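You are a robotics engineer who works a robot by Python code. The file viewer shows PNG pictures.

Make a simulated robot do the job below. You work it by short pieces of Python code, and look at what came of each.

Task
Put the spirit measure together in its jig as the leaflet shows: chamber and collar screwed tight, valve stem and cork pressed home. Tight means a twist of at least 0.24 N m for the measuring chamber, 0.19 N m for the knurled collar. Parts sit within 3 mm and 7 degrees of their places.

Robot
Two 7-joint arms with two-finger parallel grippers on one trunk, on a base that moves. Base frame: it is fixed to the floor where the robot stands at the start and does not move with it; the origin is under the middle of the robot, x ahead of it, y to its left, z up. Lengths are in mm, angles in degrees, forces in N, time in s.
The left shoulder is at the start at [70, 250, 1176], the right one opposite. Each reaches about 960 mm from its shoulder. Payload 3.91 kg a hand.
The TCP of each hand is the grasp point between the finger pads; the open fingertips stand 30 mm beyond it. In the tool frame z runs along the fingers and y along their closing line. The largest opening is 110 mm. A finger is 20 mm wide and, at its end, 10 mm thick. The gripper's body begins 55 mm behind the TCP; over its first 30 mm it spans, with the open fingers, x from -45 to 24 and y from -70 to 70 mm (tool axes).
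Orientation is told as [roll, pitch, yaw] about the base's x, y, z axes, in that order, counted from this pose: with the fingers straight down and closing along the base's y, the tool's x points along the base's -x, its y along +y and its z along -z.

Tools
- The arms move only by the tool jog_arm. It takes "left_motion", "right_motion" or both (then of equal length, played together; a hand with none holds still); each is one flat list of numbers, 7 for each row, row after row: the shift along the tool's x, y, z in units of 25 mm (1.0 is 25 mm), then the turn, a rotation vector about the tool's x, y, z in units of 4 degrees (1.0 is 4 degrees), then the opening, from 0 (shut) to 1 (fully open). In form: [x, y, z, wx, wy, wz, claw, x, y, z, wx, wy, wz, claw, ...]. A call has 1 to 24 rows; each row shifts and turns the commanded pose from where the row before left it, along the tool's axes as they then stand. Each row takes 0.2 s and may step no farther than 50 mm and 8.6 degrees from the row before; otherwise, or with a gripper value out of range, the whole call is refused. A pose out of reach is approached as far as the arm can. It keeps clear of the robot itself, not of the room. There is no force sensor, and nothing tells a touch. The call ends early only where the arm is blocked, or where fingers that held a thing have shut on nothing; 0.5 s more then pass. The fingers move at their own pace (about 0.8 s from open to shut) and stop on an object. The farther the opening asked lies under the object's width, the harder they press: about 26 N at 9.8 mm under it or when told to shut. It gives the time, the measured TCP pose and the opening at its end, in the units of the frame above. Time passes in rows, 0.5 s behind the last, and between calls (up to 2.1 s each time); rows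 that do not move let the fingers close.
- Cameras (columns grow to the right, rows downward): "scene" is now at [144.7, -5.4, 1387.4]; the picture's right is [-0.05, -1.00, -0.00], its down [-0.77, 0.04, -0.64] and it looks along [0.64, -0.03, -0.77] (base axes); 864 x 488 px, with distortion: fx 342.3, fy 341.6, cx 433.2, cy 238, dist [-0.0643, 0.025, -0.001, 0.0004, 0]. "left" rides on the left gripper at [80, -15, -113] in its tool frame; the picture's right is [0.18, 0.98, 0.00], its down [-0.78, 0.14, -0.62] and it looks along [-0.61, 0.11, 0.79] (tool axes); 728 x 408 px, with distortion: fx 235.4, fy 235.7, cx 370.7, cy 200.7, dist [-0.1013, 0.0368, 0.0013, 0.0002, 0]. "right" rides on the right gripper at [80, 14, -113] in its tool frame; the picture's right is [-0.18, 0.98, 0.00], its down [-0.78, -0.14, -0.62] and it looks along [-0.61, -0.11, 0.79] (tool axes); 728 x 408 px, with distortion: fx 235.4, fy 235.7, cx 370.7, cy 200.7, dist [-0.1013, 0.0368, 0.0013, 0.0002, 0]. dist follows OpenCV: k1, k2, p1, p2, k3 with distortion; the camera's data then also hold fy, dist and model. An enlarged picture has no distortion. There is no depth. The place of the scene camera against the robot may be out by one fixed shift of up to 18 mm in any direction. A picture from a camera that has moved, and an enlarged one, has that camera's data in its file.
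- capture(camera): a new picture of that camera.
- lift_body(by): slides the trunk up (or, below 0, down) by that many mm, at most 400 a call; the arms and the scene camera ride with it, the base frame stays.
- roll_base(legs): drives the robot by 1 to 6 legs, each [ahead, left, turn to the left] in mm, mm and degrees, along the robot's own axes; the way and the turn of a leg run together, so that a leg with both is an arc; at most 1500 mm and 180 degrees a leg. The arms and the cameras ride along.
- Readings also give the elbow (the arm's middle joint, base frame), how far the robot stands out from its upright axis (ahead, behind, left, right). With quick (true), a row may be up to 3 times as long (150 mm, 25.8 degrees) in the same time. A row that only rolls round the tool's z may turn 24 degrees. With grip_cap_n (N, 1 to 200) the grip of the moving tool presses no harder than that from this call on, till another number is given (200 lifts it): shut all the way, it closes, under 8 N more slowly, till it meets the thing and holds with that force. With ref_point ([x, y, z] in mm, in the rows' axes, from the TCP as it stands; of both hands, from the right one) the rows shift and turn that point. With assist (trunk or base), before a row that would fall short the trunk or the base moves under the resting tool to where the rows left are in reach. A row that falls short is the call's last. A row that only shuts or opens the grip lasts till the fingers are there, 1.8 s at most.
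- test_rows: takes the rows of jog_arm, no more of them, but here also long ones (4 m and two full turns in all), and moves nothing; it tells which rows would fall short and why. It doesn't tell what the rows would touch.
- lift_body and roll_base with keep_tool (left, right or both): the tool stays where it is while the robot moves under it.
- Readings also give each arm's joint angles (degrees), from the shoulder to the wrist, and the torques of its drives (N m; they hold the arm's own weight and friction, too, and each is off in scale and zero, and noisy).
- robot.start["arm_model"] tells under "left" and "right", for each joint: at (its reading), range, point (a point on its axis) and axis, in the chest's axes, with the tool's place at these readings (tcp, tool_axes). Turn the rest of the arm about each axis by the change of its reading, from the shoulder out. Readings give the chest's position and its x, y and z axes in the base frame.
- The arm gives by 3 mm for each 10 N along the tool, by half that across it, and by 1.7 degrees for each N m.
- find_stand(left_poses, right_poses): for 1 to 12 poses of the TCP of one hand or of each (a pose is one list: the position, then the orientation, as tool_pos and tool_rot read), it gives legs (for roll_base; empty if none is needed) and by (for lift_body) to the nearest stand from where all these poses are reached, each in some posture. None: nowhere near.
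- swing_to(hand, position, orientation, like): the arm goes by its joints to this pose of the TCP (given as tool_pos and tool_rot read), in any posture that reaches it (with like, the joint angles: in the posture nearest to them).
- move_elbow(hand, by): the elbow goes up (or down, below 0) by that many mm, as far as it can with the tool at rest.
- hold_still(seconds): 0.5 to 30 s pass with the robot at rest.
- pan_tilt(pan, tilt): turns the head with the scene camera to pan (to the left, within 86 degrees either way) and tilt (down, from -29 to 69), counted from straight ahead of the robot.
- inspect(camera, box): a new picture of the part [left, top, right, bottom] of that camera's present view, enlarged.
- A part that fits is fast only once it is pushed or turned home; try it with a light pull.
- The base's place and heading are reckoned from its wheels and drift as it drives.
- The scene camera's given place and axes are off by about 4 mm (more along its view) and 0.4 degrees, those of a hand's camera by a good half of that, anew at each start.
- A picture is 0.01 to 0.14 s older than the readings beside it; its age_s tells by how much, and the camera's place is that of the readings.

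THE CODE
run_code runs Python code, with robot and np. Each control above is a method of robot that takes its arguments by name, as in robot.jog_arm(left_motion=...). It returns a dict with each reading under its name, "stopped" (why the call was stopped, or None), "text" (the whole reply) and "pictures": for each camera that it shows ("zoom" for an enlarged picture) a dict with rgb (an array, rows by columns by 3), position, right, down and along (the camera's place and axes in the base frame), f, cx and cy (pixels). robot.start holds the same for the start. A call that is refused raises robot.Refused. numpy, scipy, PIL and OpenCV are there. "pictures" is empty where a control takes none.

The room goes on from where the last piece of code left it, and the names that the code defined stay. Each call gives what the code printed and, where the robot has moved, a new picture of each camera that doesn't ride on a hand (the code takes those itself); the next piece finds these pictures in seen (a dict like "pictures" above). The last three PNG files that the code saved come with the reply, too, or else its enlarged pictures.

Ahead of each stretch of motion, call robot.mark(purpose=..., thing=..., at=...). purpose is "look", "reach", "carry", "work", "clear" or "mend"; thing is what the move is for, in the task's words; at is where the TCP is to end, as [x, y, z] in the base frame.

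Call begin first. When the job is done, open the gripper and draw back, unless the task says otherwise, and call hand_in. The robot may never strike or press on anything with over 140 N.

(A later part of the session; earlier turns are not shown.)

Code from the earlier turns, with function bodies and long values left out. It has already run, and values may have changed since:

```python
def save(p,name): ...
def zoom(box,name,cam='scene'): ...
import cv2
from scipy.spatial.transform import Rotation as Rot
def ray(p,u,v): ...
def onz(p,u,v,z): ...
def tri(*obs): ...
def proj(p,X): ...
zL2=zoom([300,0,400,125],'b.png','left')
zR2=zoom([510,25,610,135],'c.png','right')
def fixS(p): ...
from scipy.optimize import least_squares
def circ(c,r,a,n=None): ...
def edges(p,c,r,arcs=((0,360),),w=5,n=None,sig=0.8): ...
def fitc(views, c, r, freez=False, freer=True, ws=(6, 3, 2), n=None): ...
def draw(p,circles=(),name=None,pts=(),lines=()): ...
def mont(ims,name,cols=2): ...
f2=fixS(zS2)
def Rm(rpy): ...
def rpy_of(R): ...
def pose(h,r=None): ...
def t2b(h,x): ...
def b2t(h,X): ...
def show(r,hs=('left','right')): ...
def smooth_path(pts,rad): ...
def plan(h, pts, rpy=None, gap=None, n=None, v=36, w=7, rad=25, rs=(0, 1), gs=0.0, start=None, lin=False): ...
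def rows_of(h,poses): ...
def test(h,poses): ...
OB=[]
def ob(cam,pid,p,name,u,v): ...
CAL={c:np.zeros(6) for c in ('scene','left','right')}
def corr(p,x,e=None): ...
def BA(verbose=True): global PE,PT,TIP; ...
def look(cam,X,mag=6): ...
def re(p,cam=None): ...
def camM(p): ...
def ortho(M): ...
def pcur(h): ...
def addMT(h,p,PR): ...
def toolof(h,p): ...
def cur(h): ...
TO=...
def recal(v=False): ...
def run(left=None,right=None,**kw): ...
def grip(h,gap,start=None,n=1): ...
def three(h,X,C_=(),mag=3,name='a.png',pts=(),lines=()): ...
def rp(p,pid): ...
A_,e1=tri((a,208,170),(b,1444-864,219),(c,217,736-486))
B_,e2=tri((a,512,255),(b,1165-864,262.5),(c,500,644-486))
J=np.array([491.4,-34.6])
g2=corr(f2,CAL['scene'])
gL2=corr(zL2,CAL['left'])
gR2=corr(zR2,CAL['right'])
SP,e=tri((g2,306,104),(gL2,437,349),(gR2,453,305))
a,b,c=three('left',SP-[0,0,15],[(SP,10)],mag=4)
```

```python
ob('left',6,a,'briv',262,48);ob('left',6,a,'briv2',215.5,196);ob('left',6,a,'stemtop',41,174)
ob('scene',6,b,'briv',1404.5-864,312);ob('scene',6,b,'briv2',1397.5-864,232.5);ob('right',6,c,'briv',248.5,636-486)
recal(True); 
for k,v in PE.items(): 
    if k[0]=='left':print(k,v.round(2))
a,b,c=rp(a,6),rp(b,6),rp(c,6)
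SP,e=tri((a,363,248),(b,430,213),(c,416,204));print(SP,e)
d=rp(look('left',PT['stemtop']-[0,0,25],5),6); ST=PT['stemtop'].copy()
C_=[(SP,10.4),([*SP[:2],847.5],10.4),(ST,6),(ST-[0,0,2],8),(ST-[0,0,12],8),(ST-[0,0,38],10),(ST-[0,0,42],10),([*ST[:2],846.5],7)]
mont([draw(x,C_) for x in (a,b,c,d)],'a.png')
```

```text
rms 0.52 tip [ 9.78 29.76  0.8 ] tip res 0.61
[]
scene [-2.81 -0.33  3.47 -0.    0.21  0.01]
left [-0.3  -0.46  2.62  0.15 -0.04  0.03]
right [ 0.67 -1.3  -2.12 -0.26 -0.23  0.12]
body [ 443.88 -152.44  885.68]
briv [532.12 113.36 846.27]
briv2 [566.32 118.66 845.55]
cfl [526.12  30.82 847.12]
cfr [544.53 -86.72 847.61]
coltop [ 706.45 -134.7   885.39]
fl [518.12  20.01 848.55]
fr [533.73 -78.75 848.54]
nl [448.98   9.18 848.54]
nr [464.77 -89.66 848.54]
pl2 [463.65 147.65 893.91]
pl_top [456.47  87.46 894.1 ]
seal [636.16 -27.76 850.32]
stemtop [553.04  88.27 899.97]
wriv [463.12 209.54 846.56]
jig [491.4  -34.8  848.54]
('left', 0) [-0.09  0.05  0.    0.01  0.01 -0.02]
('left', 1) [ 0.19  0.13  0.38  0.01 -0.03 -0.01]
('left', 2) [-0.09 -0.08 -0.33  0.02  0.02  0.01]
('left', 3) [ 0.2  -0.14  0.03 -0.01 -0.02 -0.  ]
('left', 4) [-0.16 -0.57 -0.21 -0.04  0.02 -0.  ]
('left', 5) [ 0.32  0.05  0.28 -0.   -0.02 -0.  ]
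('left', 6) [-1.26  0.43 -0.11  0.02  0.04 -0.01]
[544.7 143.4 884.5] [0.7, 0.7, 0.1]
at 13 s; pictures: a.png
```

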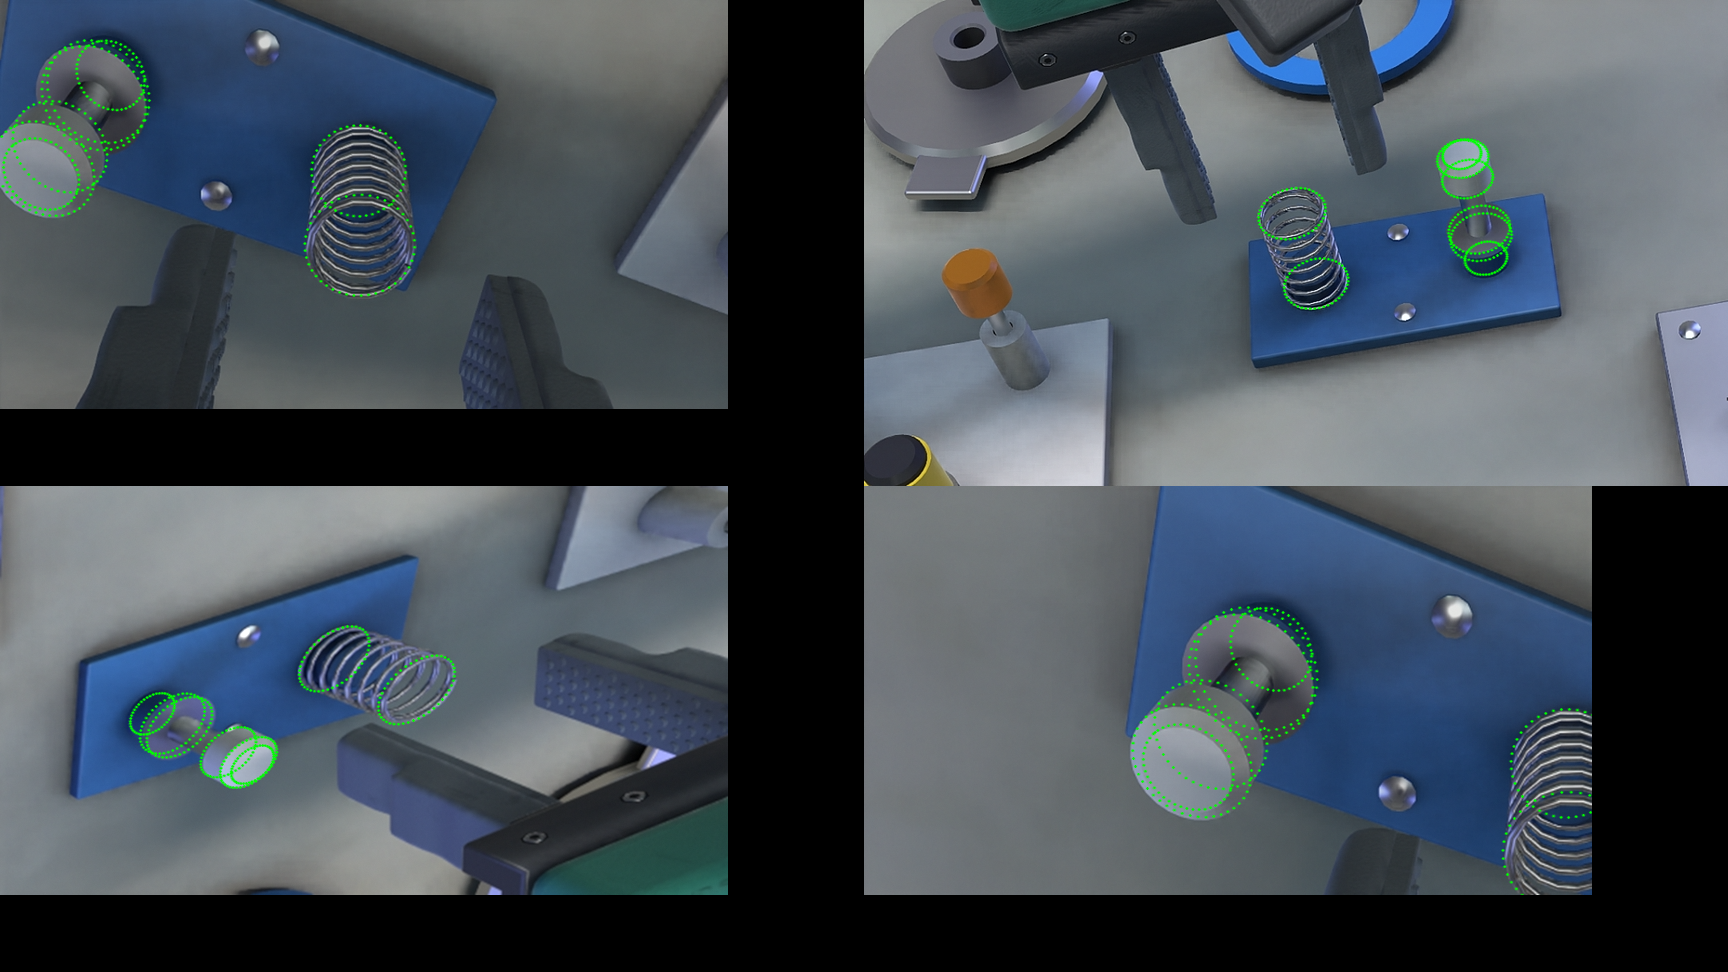

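```python
import inspect as _i
def BA(verbose=True):
    global PT,TIP,PE
    names=sorted({o[3] for o in OB}); pids=sorted({(o[0],o[1]) for o in OB},key=str); cams=['scene','left','right']
    X0=[PT[n] if n in PT else tri(*[(o[2],o[4],o[5]) for o in OB if o[3]==n])[0] for n in names]
    x0=np.r_[np.concatenate([CAL[c] for c in cams]),TIP,np.concatenate([PE.get(k,np.zeros(6)) for k in pids]),np.concatenate(X0)]
    def un(x): return {c:x[6*i:6*i+6] for i,c in enumerate(cams)},x[18:21],dict(zip(pids,x[21:21+6*len(pids)].reshape(-1,6))),dict(zip(names,x[21+6*len(pids):].reshape(-1,3)))
    ci=np.array([cams.index(o[0]) for o in OB]);pi=np.array([pids.index((o[0],o[1])) for o in OB]);ni=np.array([names.index(o[3]) for o in OB])
    M0=np.array([camM(o[2]) for o in OB]);p0=np.array([o[2]['position'] for o in OB]);ff=np.array([[o[2]['f'],o[2]['cx'],o[2]['cy']] for o in OB]);uv=np.array([o[4:6] for o in OB],float)
    def res(x):
        C,T,E,P=un(x); Cc=x[:18].reshape(3,6)[ci];Ee=x[21:21+6*len(pids)].reshape(-1,6)[pi];XX=x[21+6*len(pids):].reshape(-1,3)[ni]
        pos=p0+np.einsum('nij,nj->ni',M0,Cc[:,:3]);M=M0@Rot.from_rotvec(np.radians(Cc[:,3:])).as_matrix()
        dR=Rot.from_rotvec(np.radians(Ee[:,3:])).as_matrix();piv=pos+M[:,:,2]*139;pos=piv+np.einsum('nij,nj->ni',dR,pos-piv)+Ee[:,:3];M=dR@M
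        cc=np.einsum('nji,nj->ni',M,XX-pos);out=list((cc[:,:2]/cc[:,2:]*ff[:,:1]+ff[:,1:]-uv).ravel())
        for h,p,(Pp,Rr),sx,y,u,v in TO: out+=list((proj(corr(p,C[h]),Pp+Rr@[sx*T[0],y+np.sign(y)*T[2],T[1]])[0]-[u,v])/1.5)
        for c in cams: out+=list(C[c]/([8,8,8,.4,.4,.4] if c=='scene' else [1.5,1.5,2.5,.25,.25,.25]))
        for k in pids: out+=list(E[k]/([.25]*3+[.03]*3 if k[0]=='scene' else [.6]*3+[.1]*3))
        out+=[(T[0]-10)/1,(T[1]-30)/.7,(T[2]-.5)/.5]
        zs=[P[k][2] for k in ('nl','nr','fl','fr')]; out+=list((zs-np.mean(zs))/.05); out+=[(P['briv'][2]-P['briv2'][2])/.05]
        return np.array(out)
    s=least_squares(res,x0,loss='soft_l1',f_scale=1.5); C,TIP,PE,PT=un(s.x); CAL.update(C)
    e=res(s.x)[:2*len(OB)].reshape(-1,2)
    print('rms',np.sqrt((e**2).mean()).round(2),'tip',TIP.round(2),[(o[0],o[1],o[3],x.round(1)) for o,x in zip(OB,e) if np.abs(x).max()>2.5])
    for c in cams: print(c,C[c].round(2))
    if verbose:
        for n in names: print(n,PT[n].round(2))
    print('jig',np.mean([PT[k] for k in ('nl','nr','fl','fr')],0).round(2))
js=look('scene',[*J,880]); jr=look('right',[*J,880])
for k,q in {'nl':(292.5,428.5),'nr':(616,368.5),'fl':(256,242),'fr':(558.5,189),'pl3':(432,199)}.items(): ob('scene',6,js,k,*q)
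OB.pop()
recal(True); print(PE['left',6])
a,b,c=rp(a,6),rp(b,6),rp(c,6)
SP,e=tri((a,363,248),(b,430,213),(c,416,204));print(SP,e)
js=rp(js,6);jr=rp(jr,6);print(fitc([(js,None),(jr,None)],[*J,902.5],8,True,ws=(5,3,2)))
robot.mark(purpose='reach',thing='spring',at=[SP[0],SP[1],898.5])
p1=plan('left',[SP[0]-0.3,SP[1]-0.3,897.5],[0,0.1,20.1],v=14)
r=run(left=p1+grip('left',0,p1[-1]),grip_cap_n=14)
a,b,c=three('left',SP-[0,0,15],[(SP,10.4)],mag=4)
```

```text
rms 0.45 tip [ 9.78 29.74  0.8 ] []
scene [-2.43  0.3   3.63  0.06  0.17 -0.02]
left [-0.36 -0.49  2.64  0.13 -0.01 -0.02]
right [ 0.6  -1.35 -2.14 -0.28 -0.2   0.08]
body [ 444.03 -152.39  885.64]
briv [532.11 113.44 846.24]
briv2 [565.81 118.69 846.24]
cfl [526.18  30.91 847.16]
cfr [544.66 -86.64 847.66]
coltop [ 706.63 -134.47  885.51]
fl [518.19  20.09 848.54]
fr [533.9  -78.7  848.53]
nl [449.05   9.19 848.53]
nr [464.88 -89.64 848.53]
pl2 [463.58 147.6  893.93]
pl_top [456.43  87.47 894.05]
seal [636.42 -27.61 850.17]
stemtop [552.97  88.4  899.89]
wriv [463.06 209.53 846.54]
jig [491.51 -34.77 848.53]
[-1.43174214  0.5787057  -0.17958381  0.0155502   0.06424435  0.0026746 ]
[544.7 143.6 884.3] [0.8, 0.8, 0.1]
(array([492.07, -34.76, 902.81]), 7.98, 0.079)
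t 15.1 stopped None chest [4.7, -0.6, 1176.5]
left [545.6, 144.4, 897.6] [0.0, 0.0, 20.3] gap 20.3 q [78.8, 38.1, -88.8, 106.9, -100.3, 87.1, -90.7] tau [26.48, 1.39, 9.01, 2.24, -0.09, 0.04, -0.07] el [392.3, 480.7, 1109.9]
left err [1.2 1.1 0.1] [ 0.03 -0.09  0.2 ]
left now [545.24 144.44 899.24] [-2.000e-02 -1.000e-02  2.032e+01] err [0.84 1.14 1.74]
at 15 s; pictures: scene, a.png
```

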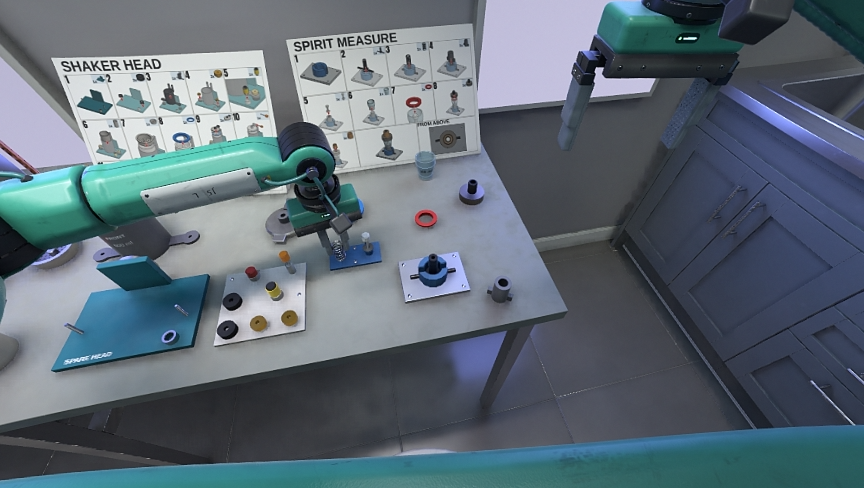

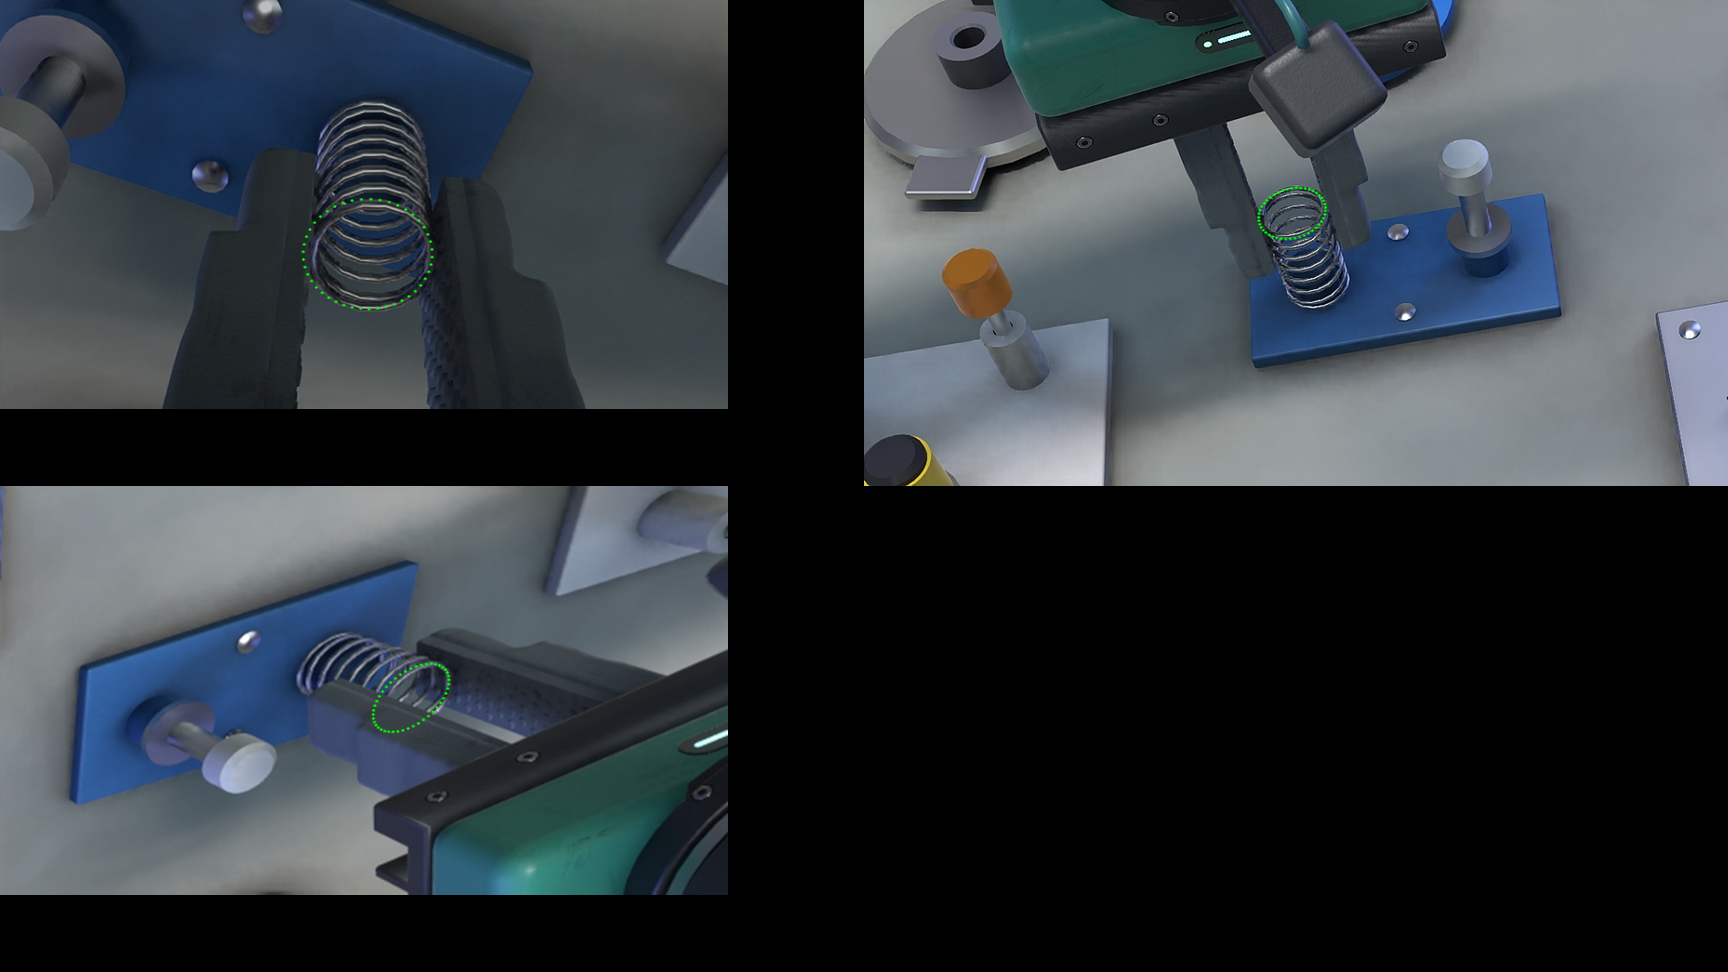

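```python
PLT=np.array([492.07,-34.76,902.8])
robot.mark(purpose='carry',thing='spring',at=[492,-34.8,960])
r=run(left=plan('left',[[544.4,143.3,972],[492,-34.5,972],[492,-34.5,958.5]],[0,0.1,17],v=30,rad=30,rs=(0.2,0.9)))
a,b,c=three('left',PLT+[0,0,5],[(PLT,8),(PLT+[0,0,5],10.4)],mag=4)
d=look('left',[*J,860],2.5);save(d,'b.png')
```

```text
t 18.0 stopped None chest [4.3, -2.2, 1175.9]
left [491.8, -34.6, 958.8] [0.1, -0.2, 17.3] gap 20.0 q [84.0, 15.2, -87.2, 104.4, -95.7, 92.6, -73.9] tau [27.8, 0.65, 8.8, 1.63, -0.24, -0.11, -0.01] el [458.1, 334.3, 1136.5]
left err [-0.2 -0.1  0.3] [ 0.18 -0.26  0.3 ]
left now [490.92 -34.34 958.78] [ 0.12 -0.22 17.13] err [-1.08  0.16  0.28]
at 18 s; pictures: scene, a.png, b.png
```

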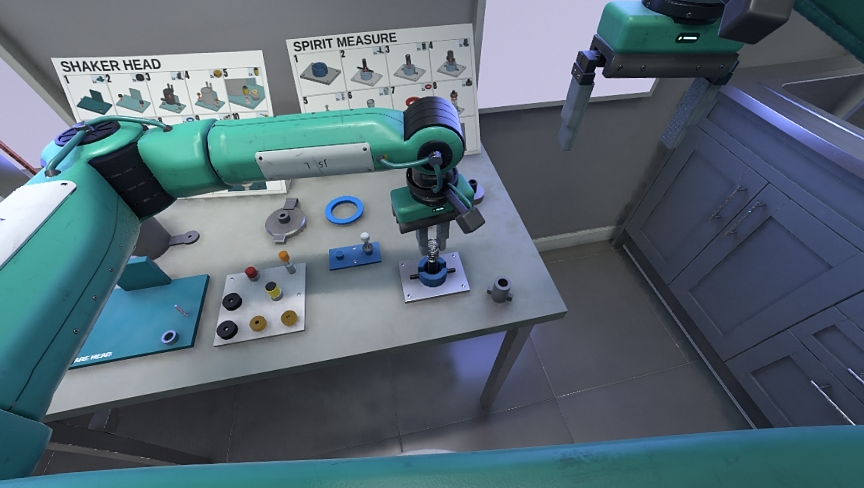

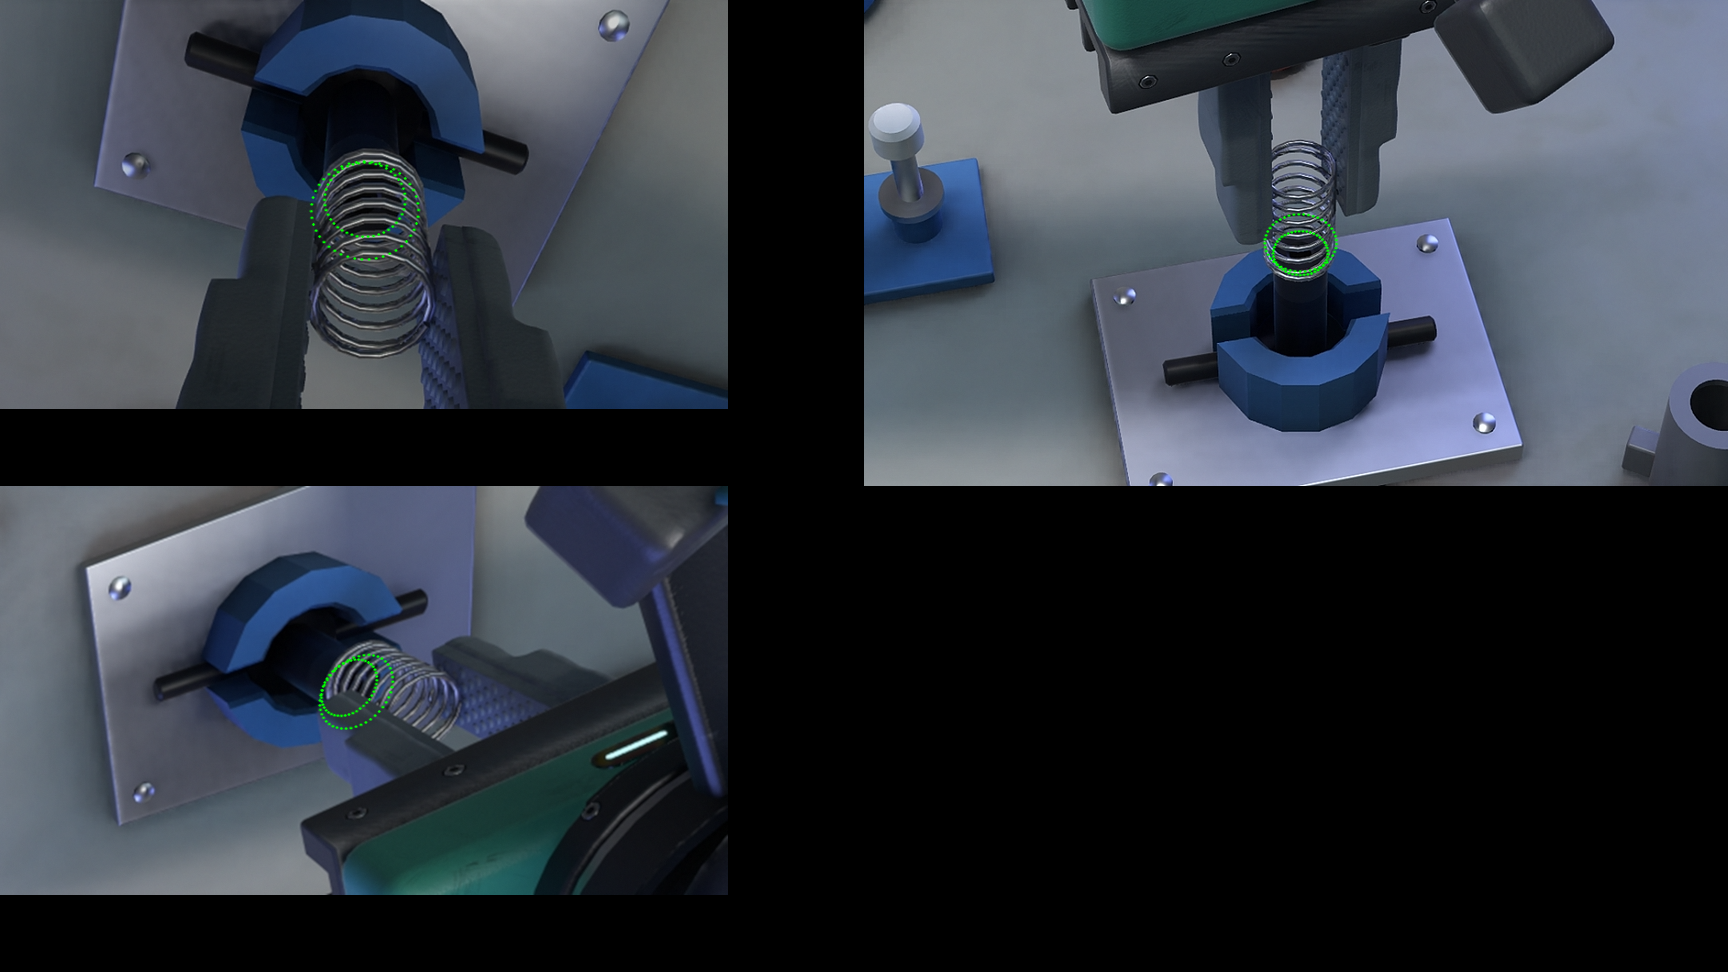

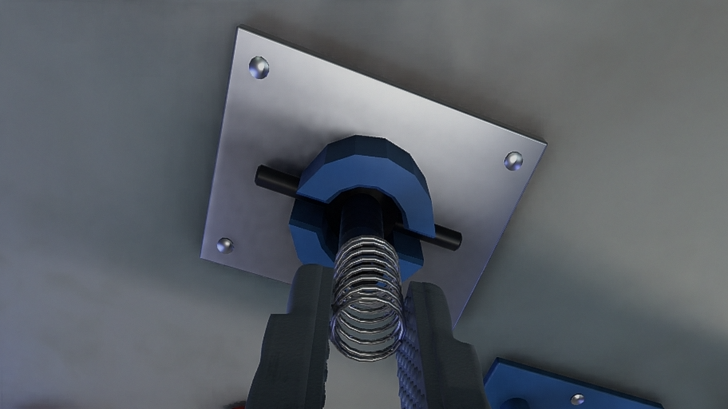

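```python
def anchor(*ob_):
    # ob_: (pic, name or point, u, v), all from one camera pose; gives the pose error
    cam=ob_[0][0]['_cam']; sg=np.array([.25]*3+[.03]*3 if cam=='scene' else [.6]*3+[.1]*3)
    def res(e): return np.r_[np.concatenate([proj(corr(p['_raw'],CAL[cam],e),PT[n] if isinstance(n,str) else n)[0]-[u,v] for p,n,u,v in ob_])/0.7,e/sg]
    s=least_squares(res,np.zeros(6)); print(cam,'pose err',s.x.round(2),'res',np.abs(s.fun[:-6]*.7).max().round(1)); return s.x
def withe(p,e):
    q=dict(p);q.update(p['_raw']); return corr(q,CAL[p['_cam']],e)
def crop(p,X,half=(110,110),k=2.6,gam=0.7):
    u,v=proj(p,X)[0]; A=np.array([[k,0,-k*(u-half[0])],[0,k,-k*(v-half[1])]])
    q={x:p[x] for x in ('position','right','down','along')}
    im=cv2.warpAffine(p['rgb'],A,(int(2*half[0]*k),int(2*half[1]*k)),flags=cv2.INTER_CUBIC)
    q['rgb']=(255*(im/255.)**gam).astype(np.uint8);q['f']=p['f']*k;q['cx']=k*p['cx']+A[0,2];q['cy']=k*p['cy']+A[1,2]; return q
eL=anchor((a,'nl',614,25.5),(a,'fr',135,165),(d,'nr',259,67.5),(d,'briv',577.5,399.5));eS=anchor((b,'fl',1124-864,296),(b,'fr',1427.5-864,243.5),(b,'nr',1484.5-864,423));eR=anchor((c,'nr',119.5,588-486),(c,'fr',143.5,792-486))
a,b,c=withe(a,eL),withe(b,eS),withe(c,eR)
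X=np.array([490.7,-34.5,907])
C_=[(X,10.4),(X+[0,0,37],10.4)]
mont([draw(crop(x,X+[0,0,15]),C_) for x in (a,b,c)]+[draw(crop(x,X+[0,0,15]),[(PLT,8)]) for x in (a,b,c)],'a.png',3)
```

```text
left pose err [-0.21  0.56  0.03 -0.02  0.01  0.07] res 0.6
scene pose err [ 0.03 -0.02  0.   -0.   -0.    0.  ] res 0.3
right pose err [ 0.35 -0.33 -0.08 -0.06 -0.05 -0.02] res 0.3
at 18 s; pictures: a.png
```

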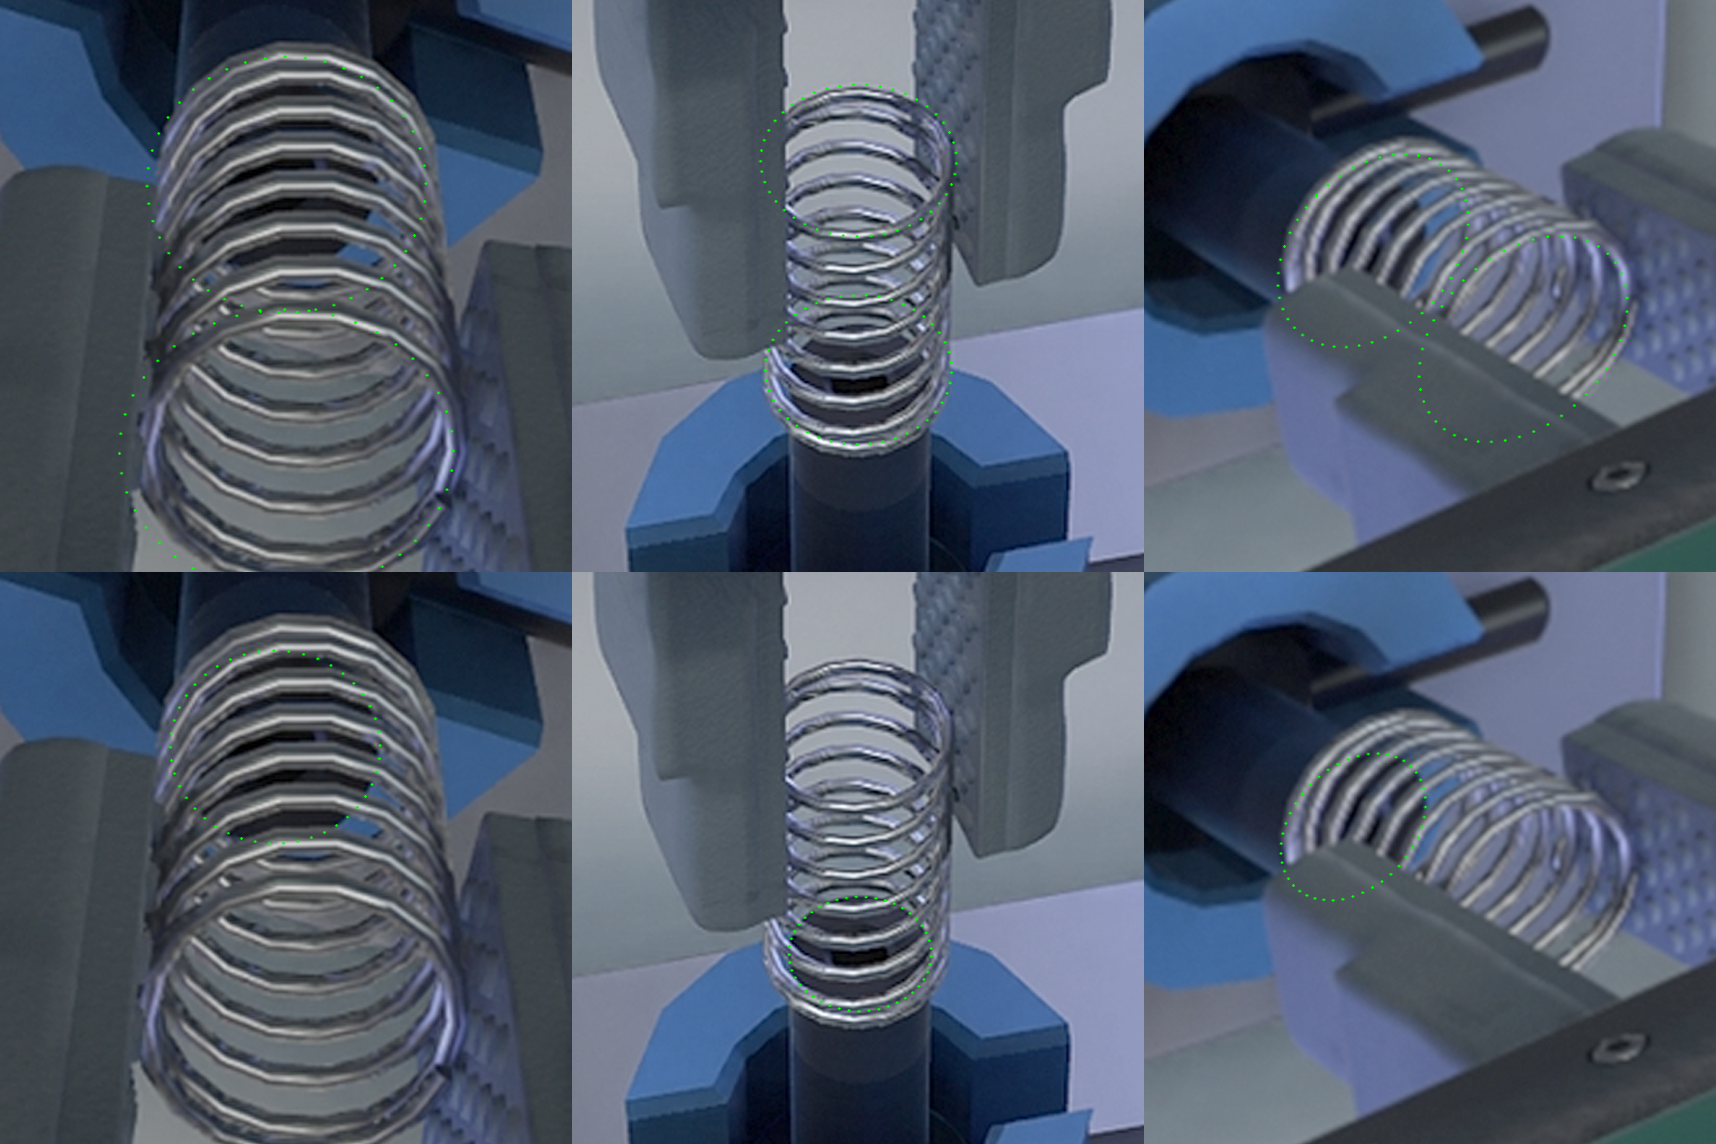

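```python
robot.mark(purpose='carry',thing='spring',at=[494.4,-35,956])
r=run(left=plan('left',[494.4,-35,956.5],n=2))
a,b,c=three('left',PLT+[0,0,5],mag=4,name='b.png')
def autoanchor(p,names=('nl','nr','fl','fr','briv','briv2'),ret=False):
    o=[]
    H,W=p['rgb'].shape[:2]
    for n in names:
        u,v=proj(p,PT[n])[0]
        if not(20<u<W-20 and 20<v<H-20): continue
        try: cc,rr,m=fitc([(p,None)],PT[n],3.7,ws=(9,5,3,2))
        except Exception: continue
        if m<0.16 and abs(rr-3.7)<0.45 and np.linalg.norm(cc-PT[n])<3: o.append((p,n,*proj(p,cc)[0]))
        else: pass
    print([x[1] for x in o],end=' ')
    e=anchor(*o) if o else np.zeros(6)
    return e if ret else withe(p,e)
a,b,c=[autoanchor(x) for x in (a,b,c)]
X=np.array([*PLT[:2],905.5])
C_=[(X,10.4),(X+[0,0,37],10.4)]
mont([draw(crop(x,X+[0,0,15]),C_) for x in (a,b,c)],'a.png',3)
```

```text
t 18.7 stopped None chest [4.2, -2.4, 1175.9]
left [495.9, -35.3, 956.8] [0.1, -0.2, 17.3] gap 20.0 q [83.9, 15.0, -87.4, 103.6, -95.9, 92.4, -74.5] tau [27.59, -0.15, 9.32, 1.97, -0.26, -0.05, -0.05] el [459.2, 332.9, 1135.5]
left err [ 1.5 -0.3  0.3] [ 0.18 -0.26  0.3 ]
left now [495.77 -35.84 956.97] [ 0.09 -0.15 17.19] err [ 1.37 -0.84  0.47]
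['nl', 'fr'] left pose err [-0.96  0.41 -0.28  0.03  0.06 -0.01] res 0.2
['nr', 'fl', 'fr'] scene pose err [-0.06 -0.07 -0.03 -0.01  0.01  0.  ] res 0.7
['nr', 'fr'] right pose err [ 0.21  0.24 -0.12  0.03 -0.01 -0.01] res 0.8
at 19 s; pictures: scene, b.png, a.png
```

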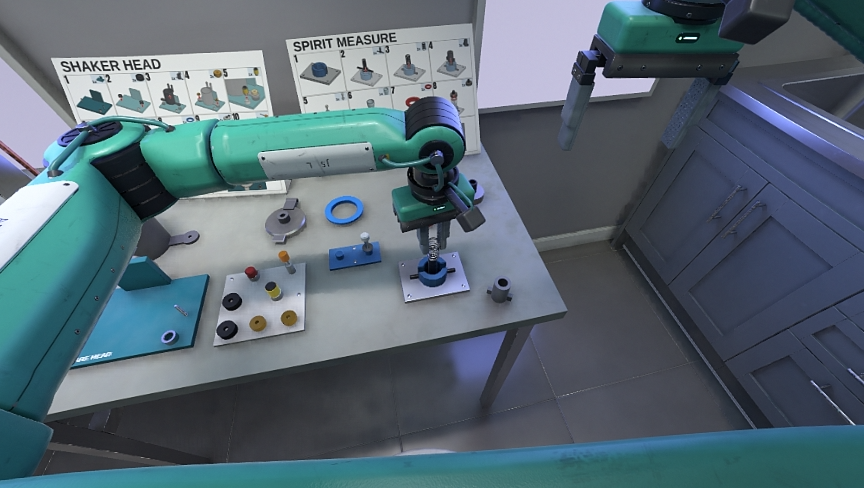

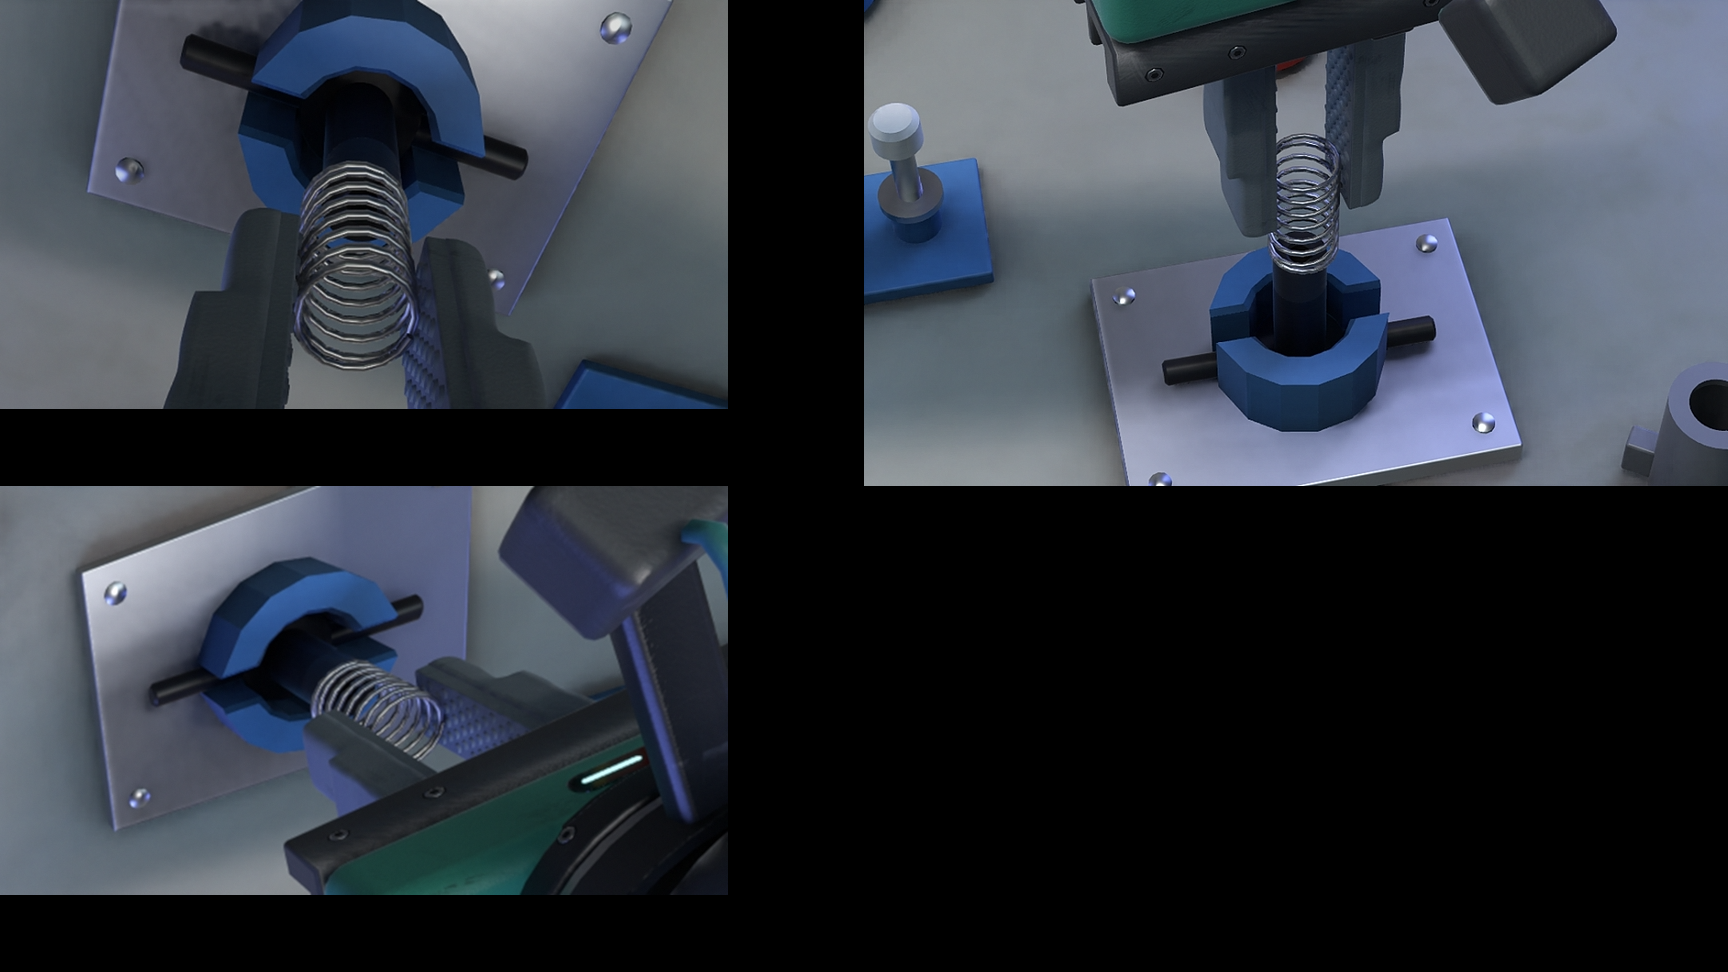

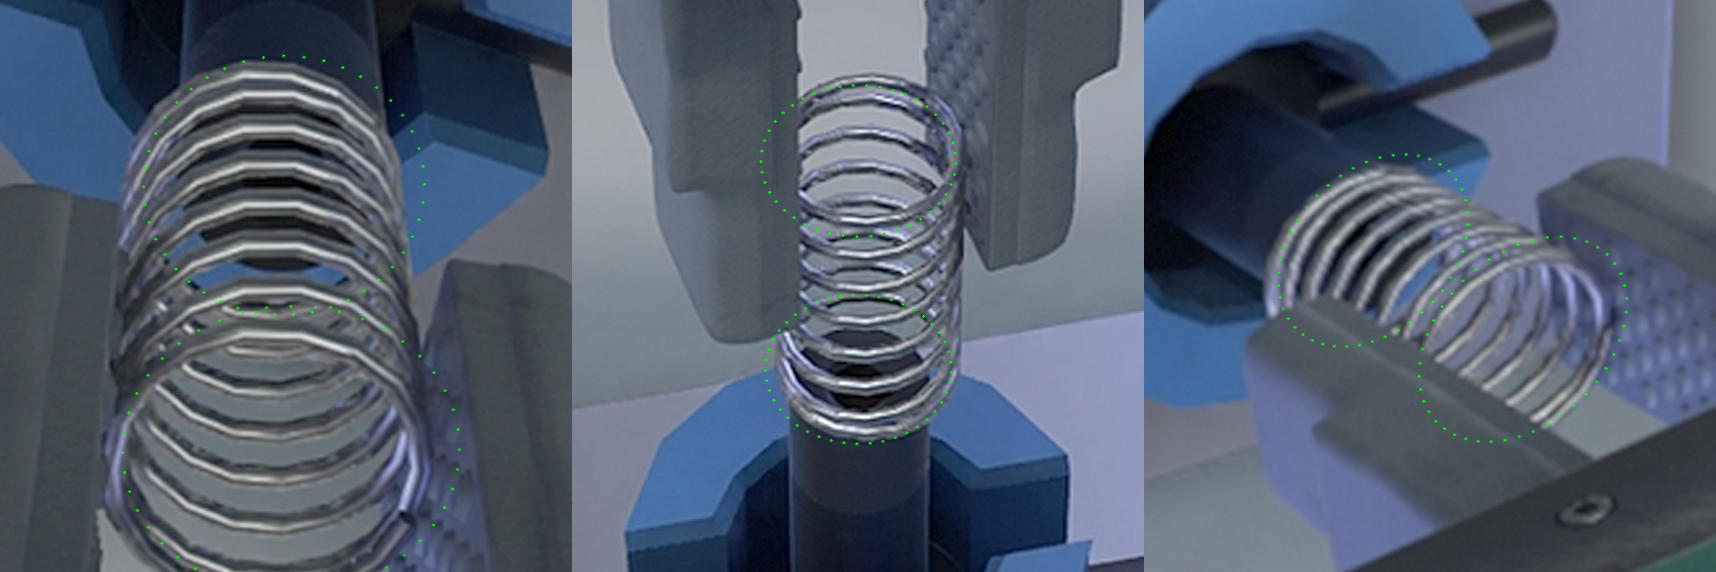

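```python
robot.mark(purpose='carry',thing='spring',at=[493.6,-34,951])
r=run(left=plan('left',[[493.6,-34,955.5],[493.6,-34,951]],n=5,rad=0.7,lin=True))
a,b,c=three('left',PLT+[0,0,5],mag=4,name='b.png')
a,b,c=[autoanchor(x) for x in (a,b,c)]
X=np.array([*PLT[:2],900])
C_=[(X,10.4),(X+[0,0,37],10.4)]
mont([draw(crop(x,X+[0,0,15]),C_) for x in (a,b,c)],'a.png',3)
import os; os.remove('b.png')
```

```text
t 20.0 stopped None chest [4.2, -2.3, 1175.9]
left [493.9, -34.9, 949.7] [0.1, -0.2, 17.3] gap 20.0 q [83.4, 15.2, -87.8, 104.0, -96.5, 92.0, -74.3] tau [27.63, 0.75, 9.5, 1.88, -0.22, -0.08, -0.04] el [457.9, 337.0, 1133.2]
left err [ 0.3 -0.9 -1.3] [ 0.18 -0.26  0.3 ]
left now [493.56 -33.72 950.59] [ 0.13 -0.26 17.23] err [-0.04  0.28 -0.41]
['fr'] left pose err [-0.65 -0.17 -0.34 -0.    0.04 -0.02] res 0.2
['nr', 'fl', 'fr'] scene pose err [-0.09 -0.08 -0.05 -0.01  0.01 -0.  ] res 0.7
['nr', 'fr'] right pose err [ 0.18  0.25 -0.11  0.03 -0.01 -0.01] res 0.7
at 20 s; pictures: scene, a.png
```

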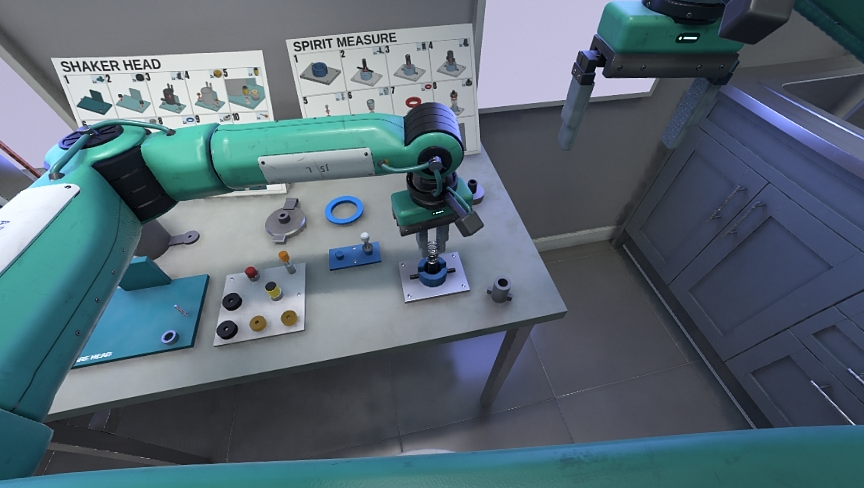

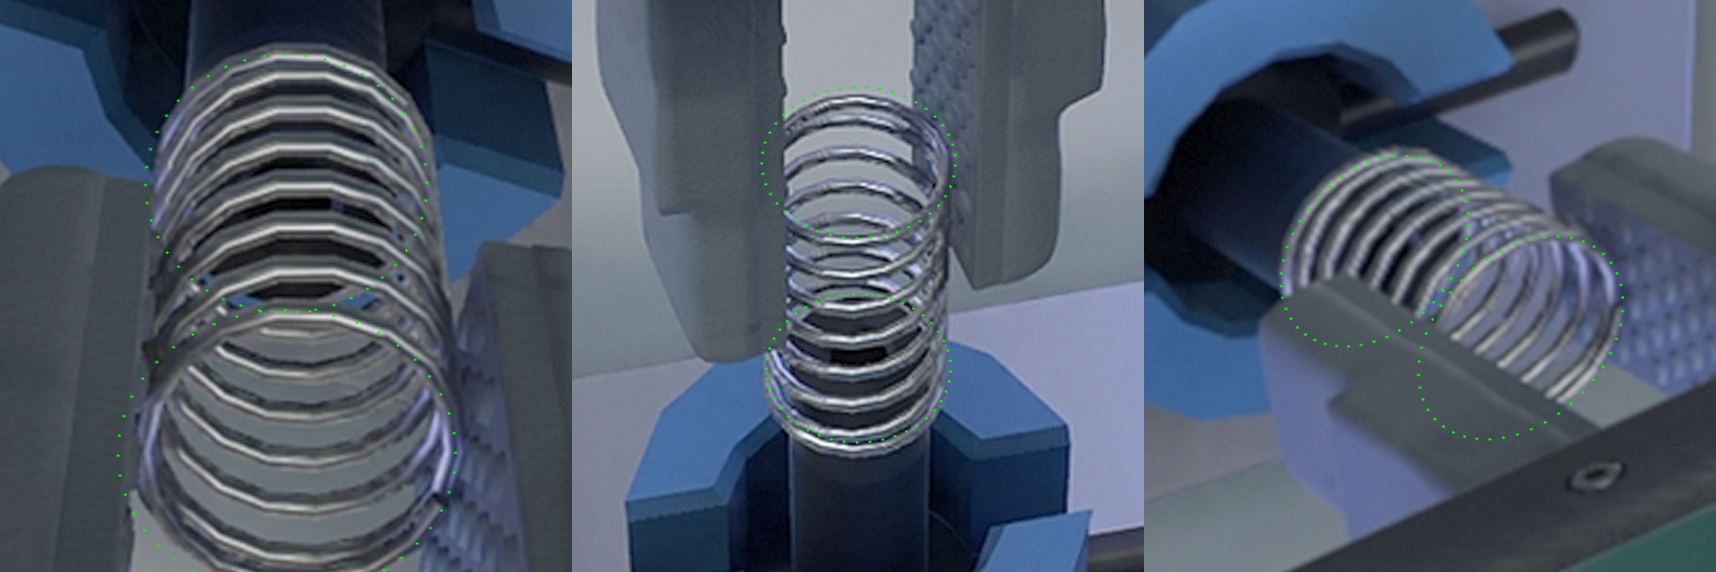

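```python
robot.mark(purpose='carry',thing='spring',at=[493.6,-34.4,908.5])
r=run(left=plan('left',[493.6,-34.5,908],v=11))
a,b,c=three('left',PLT-[0,0,15],[([*PLT[:2],894.5],10.4),(PLT,8)],mag=4)
g=look('scene',[444,-152,865]);gr=look('right',[444,-152,865])
BT=fitc([(g,None),(gr,None)],PT['body'],8.6,True,ws=(5,3,2));print(BT, fitc([(g,None),(gr,None)],BT[0],14.5,False,ws=(4,3,2)))
mont([crop(x,[444,-152,865],(140,130),3)['rgb'] for x in (g,gr)],'b.png')
```

```text
t 21.5 stopped None chest [3.9, -2.2, 1176.0]
left [494.1, -32.4, 907.5] [0.1, -0.2, 17.3] gap 20.2 q [80.2, 15.3, -90.6, 103.0, -100.3, 89.1, -75.0] tau [25.6, 0.93, 7.54, 2.0, -0.21, -0.17, -0.1] el [454.1, 336.8, 1110.2]
left err [ 0.5  2.1 -0.5] [ 0.18 -0.26  0.3 ]
left now [494.71 -33.43 908.51] [ 0.06 -0.12 17.19] err [1.11 1.07 0.51]
(array([ 444.14, -152.28,  885.66]), 8.57, 0.143) (array([ 444.11, -152.3 ,  885.66]), 14.59, 0.16)
at 22 s; pictures: scene, a.png, b.png
```

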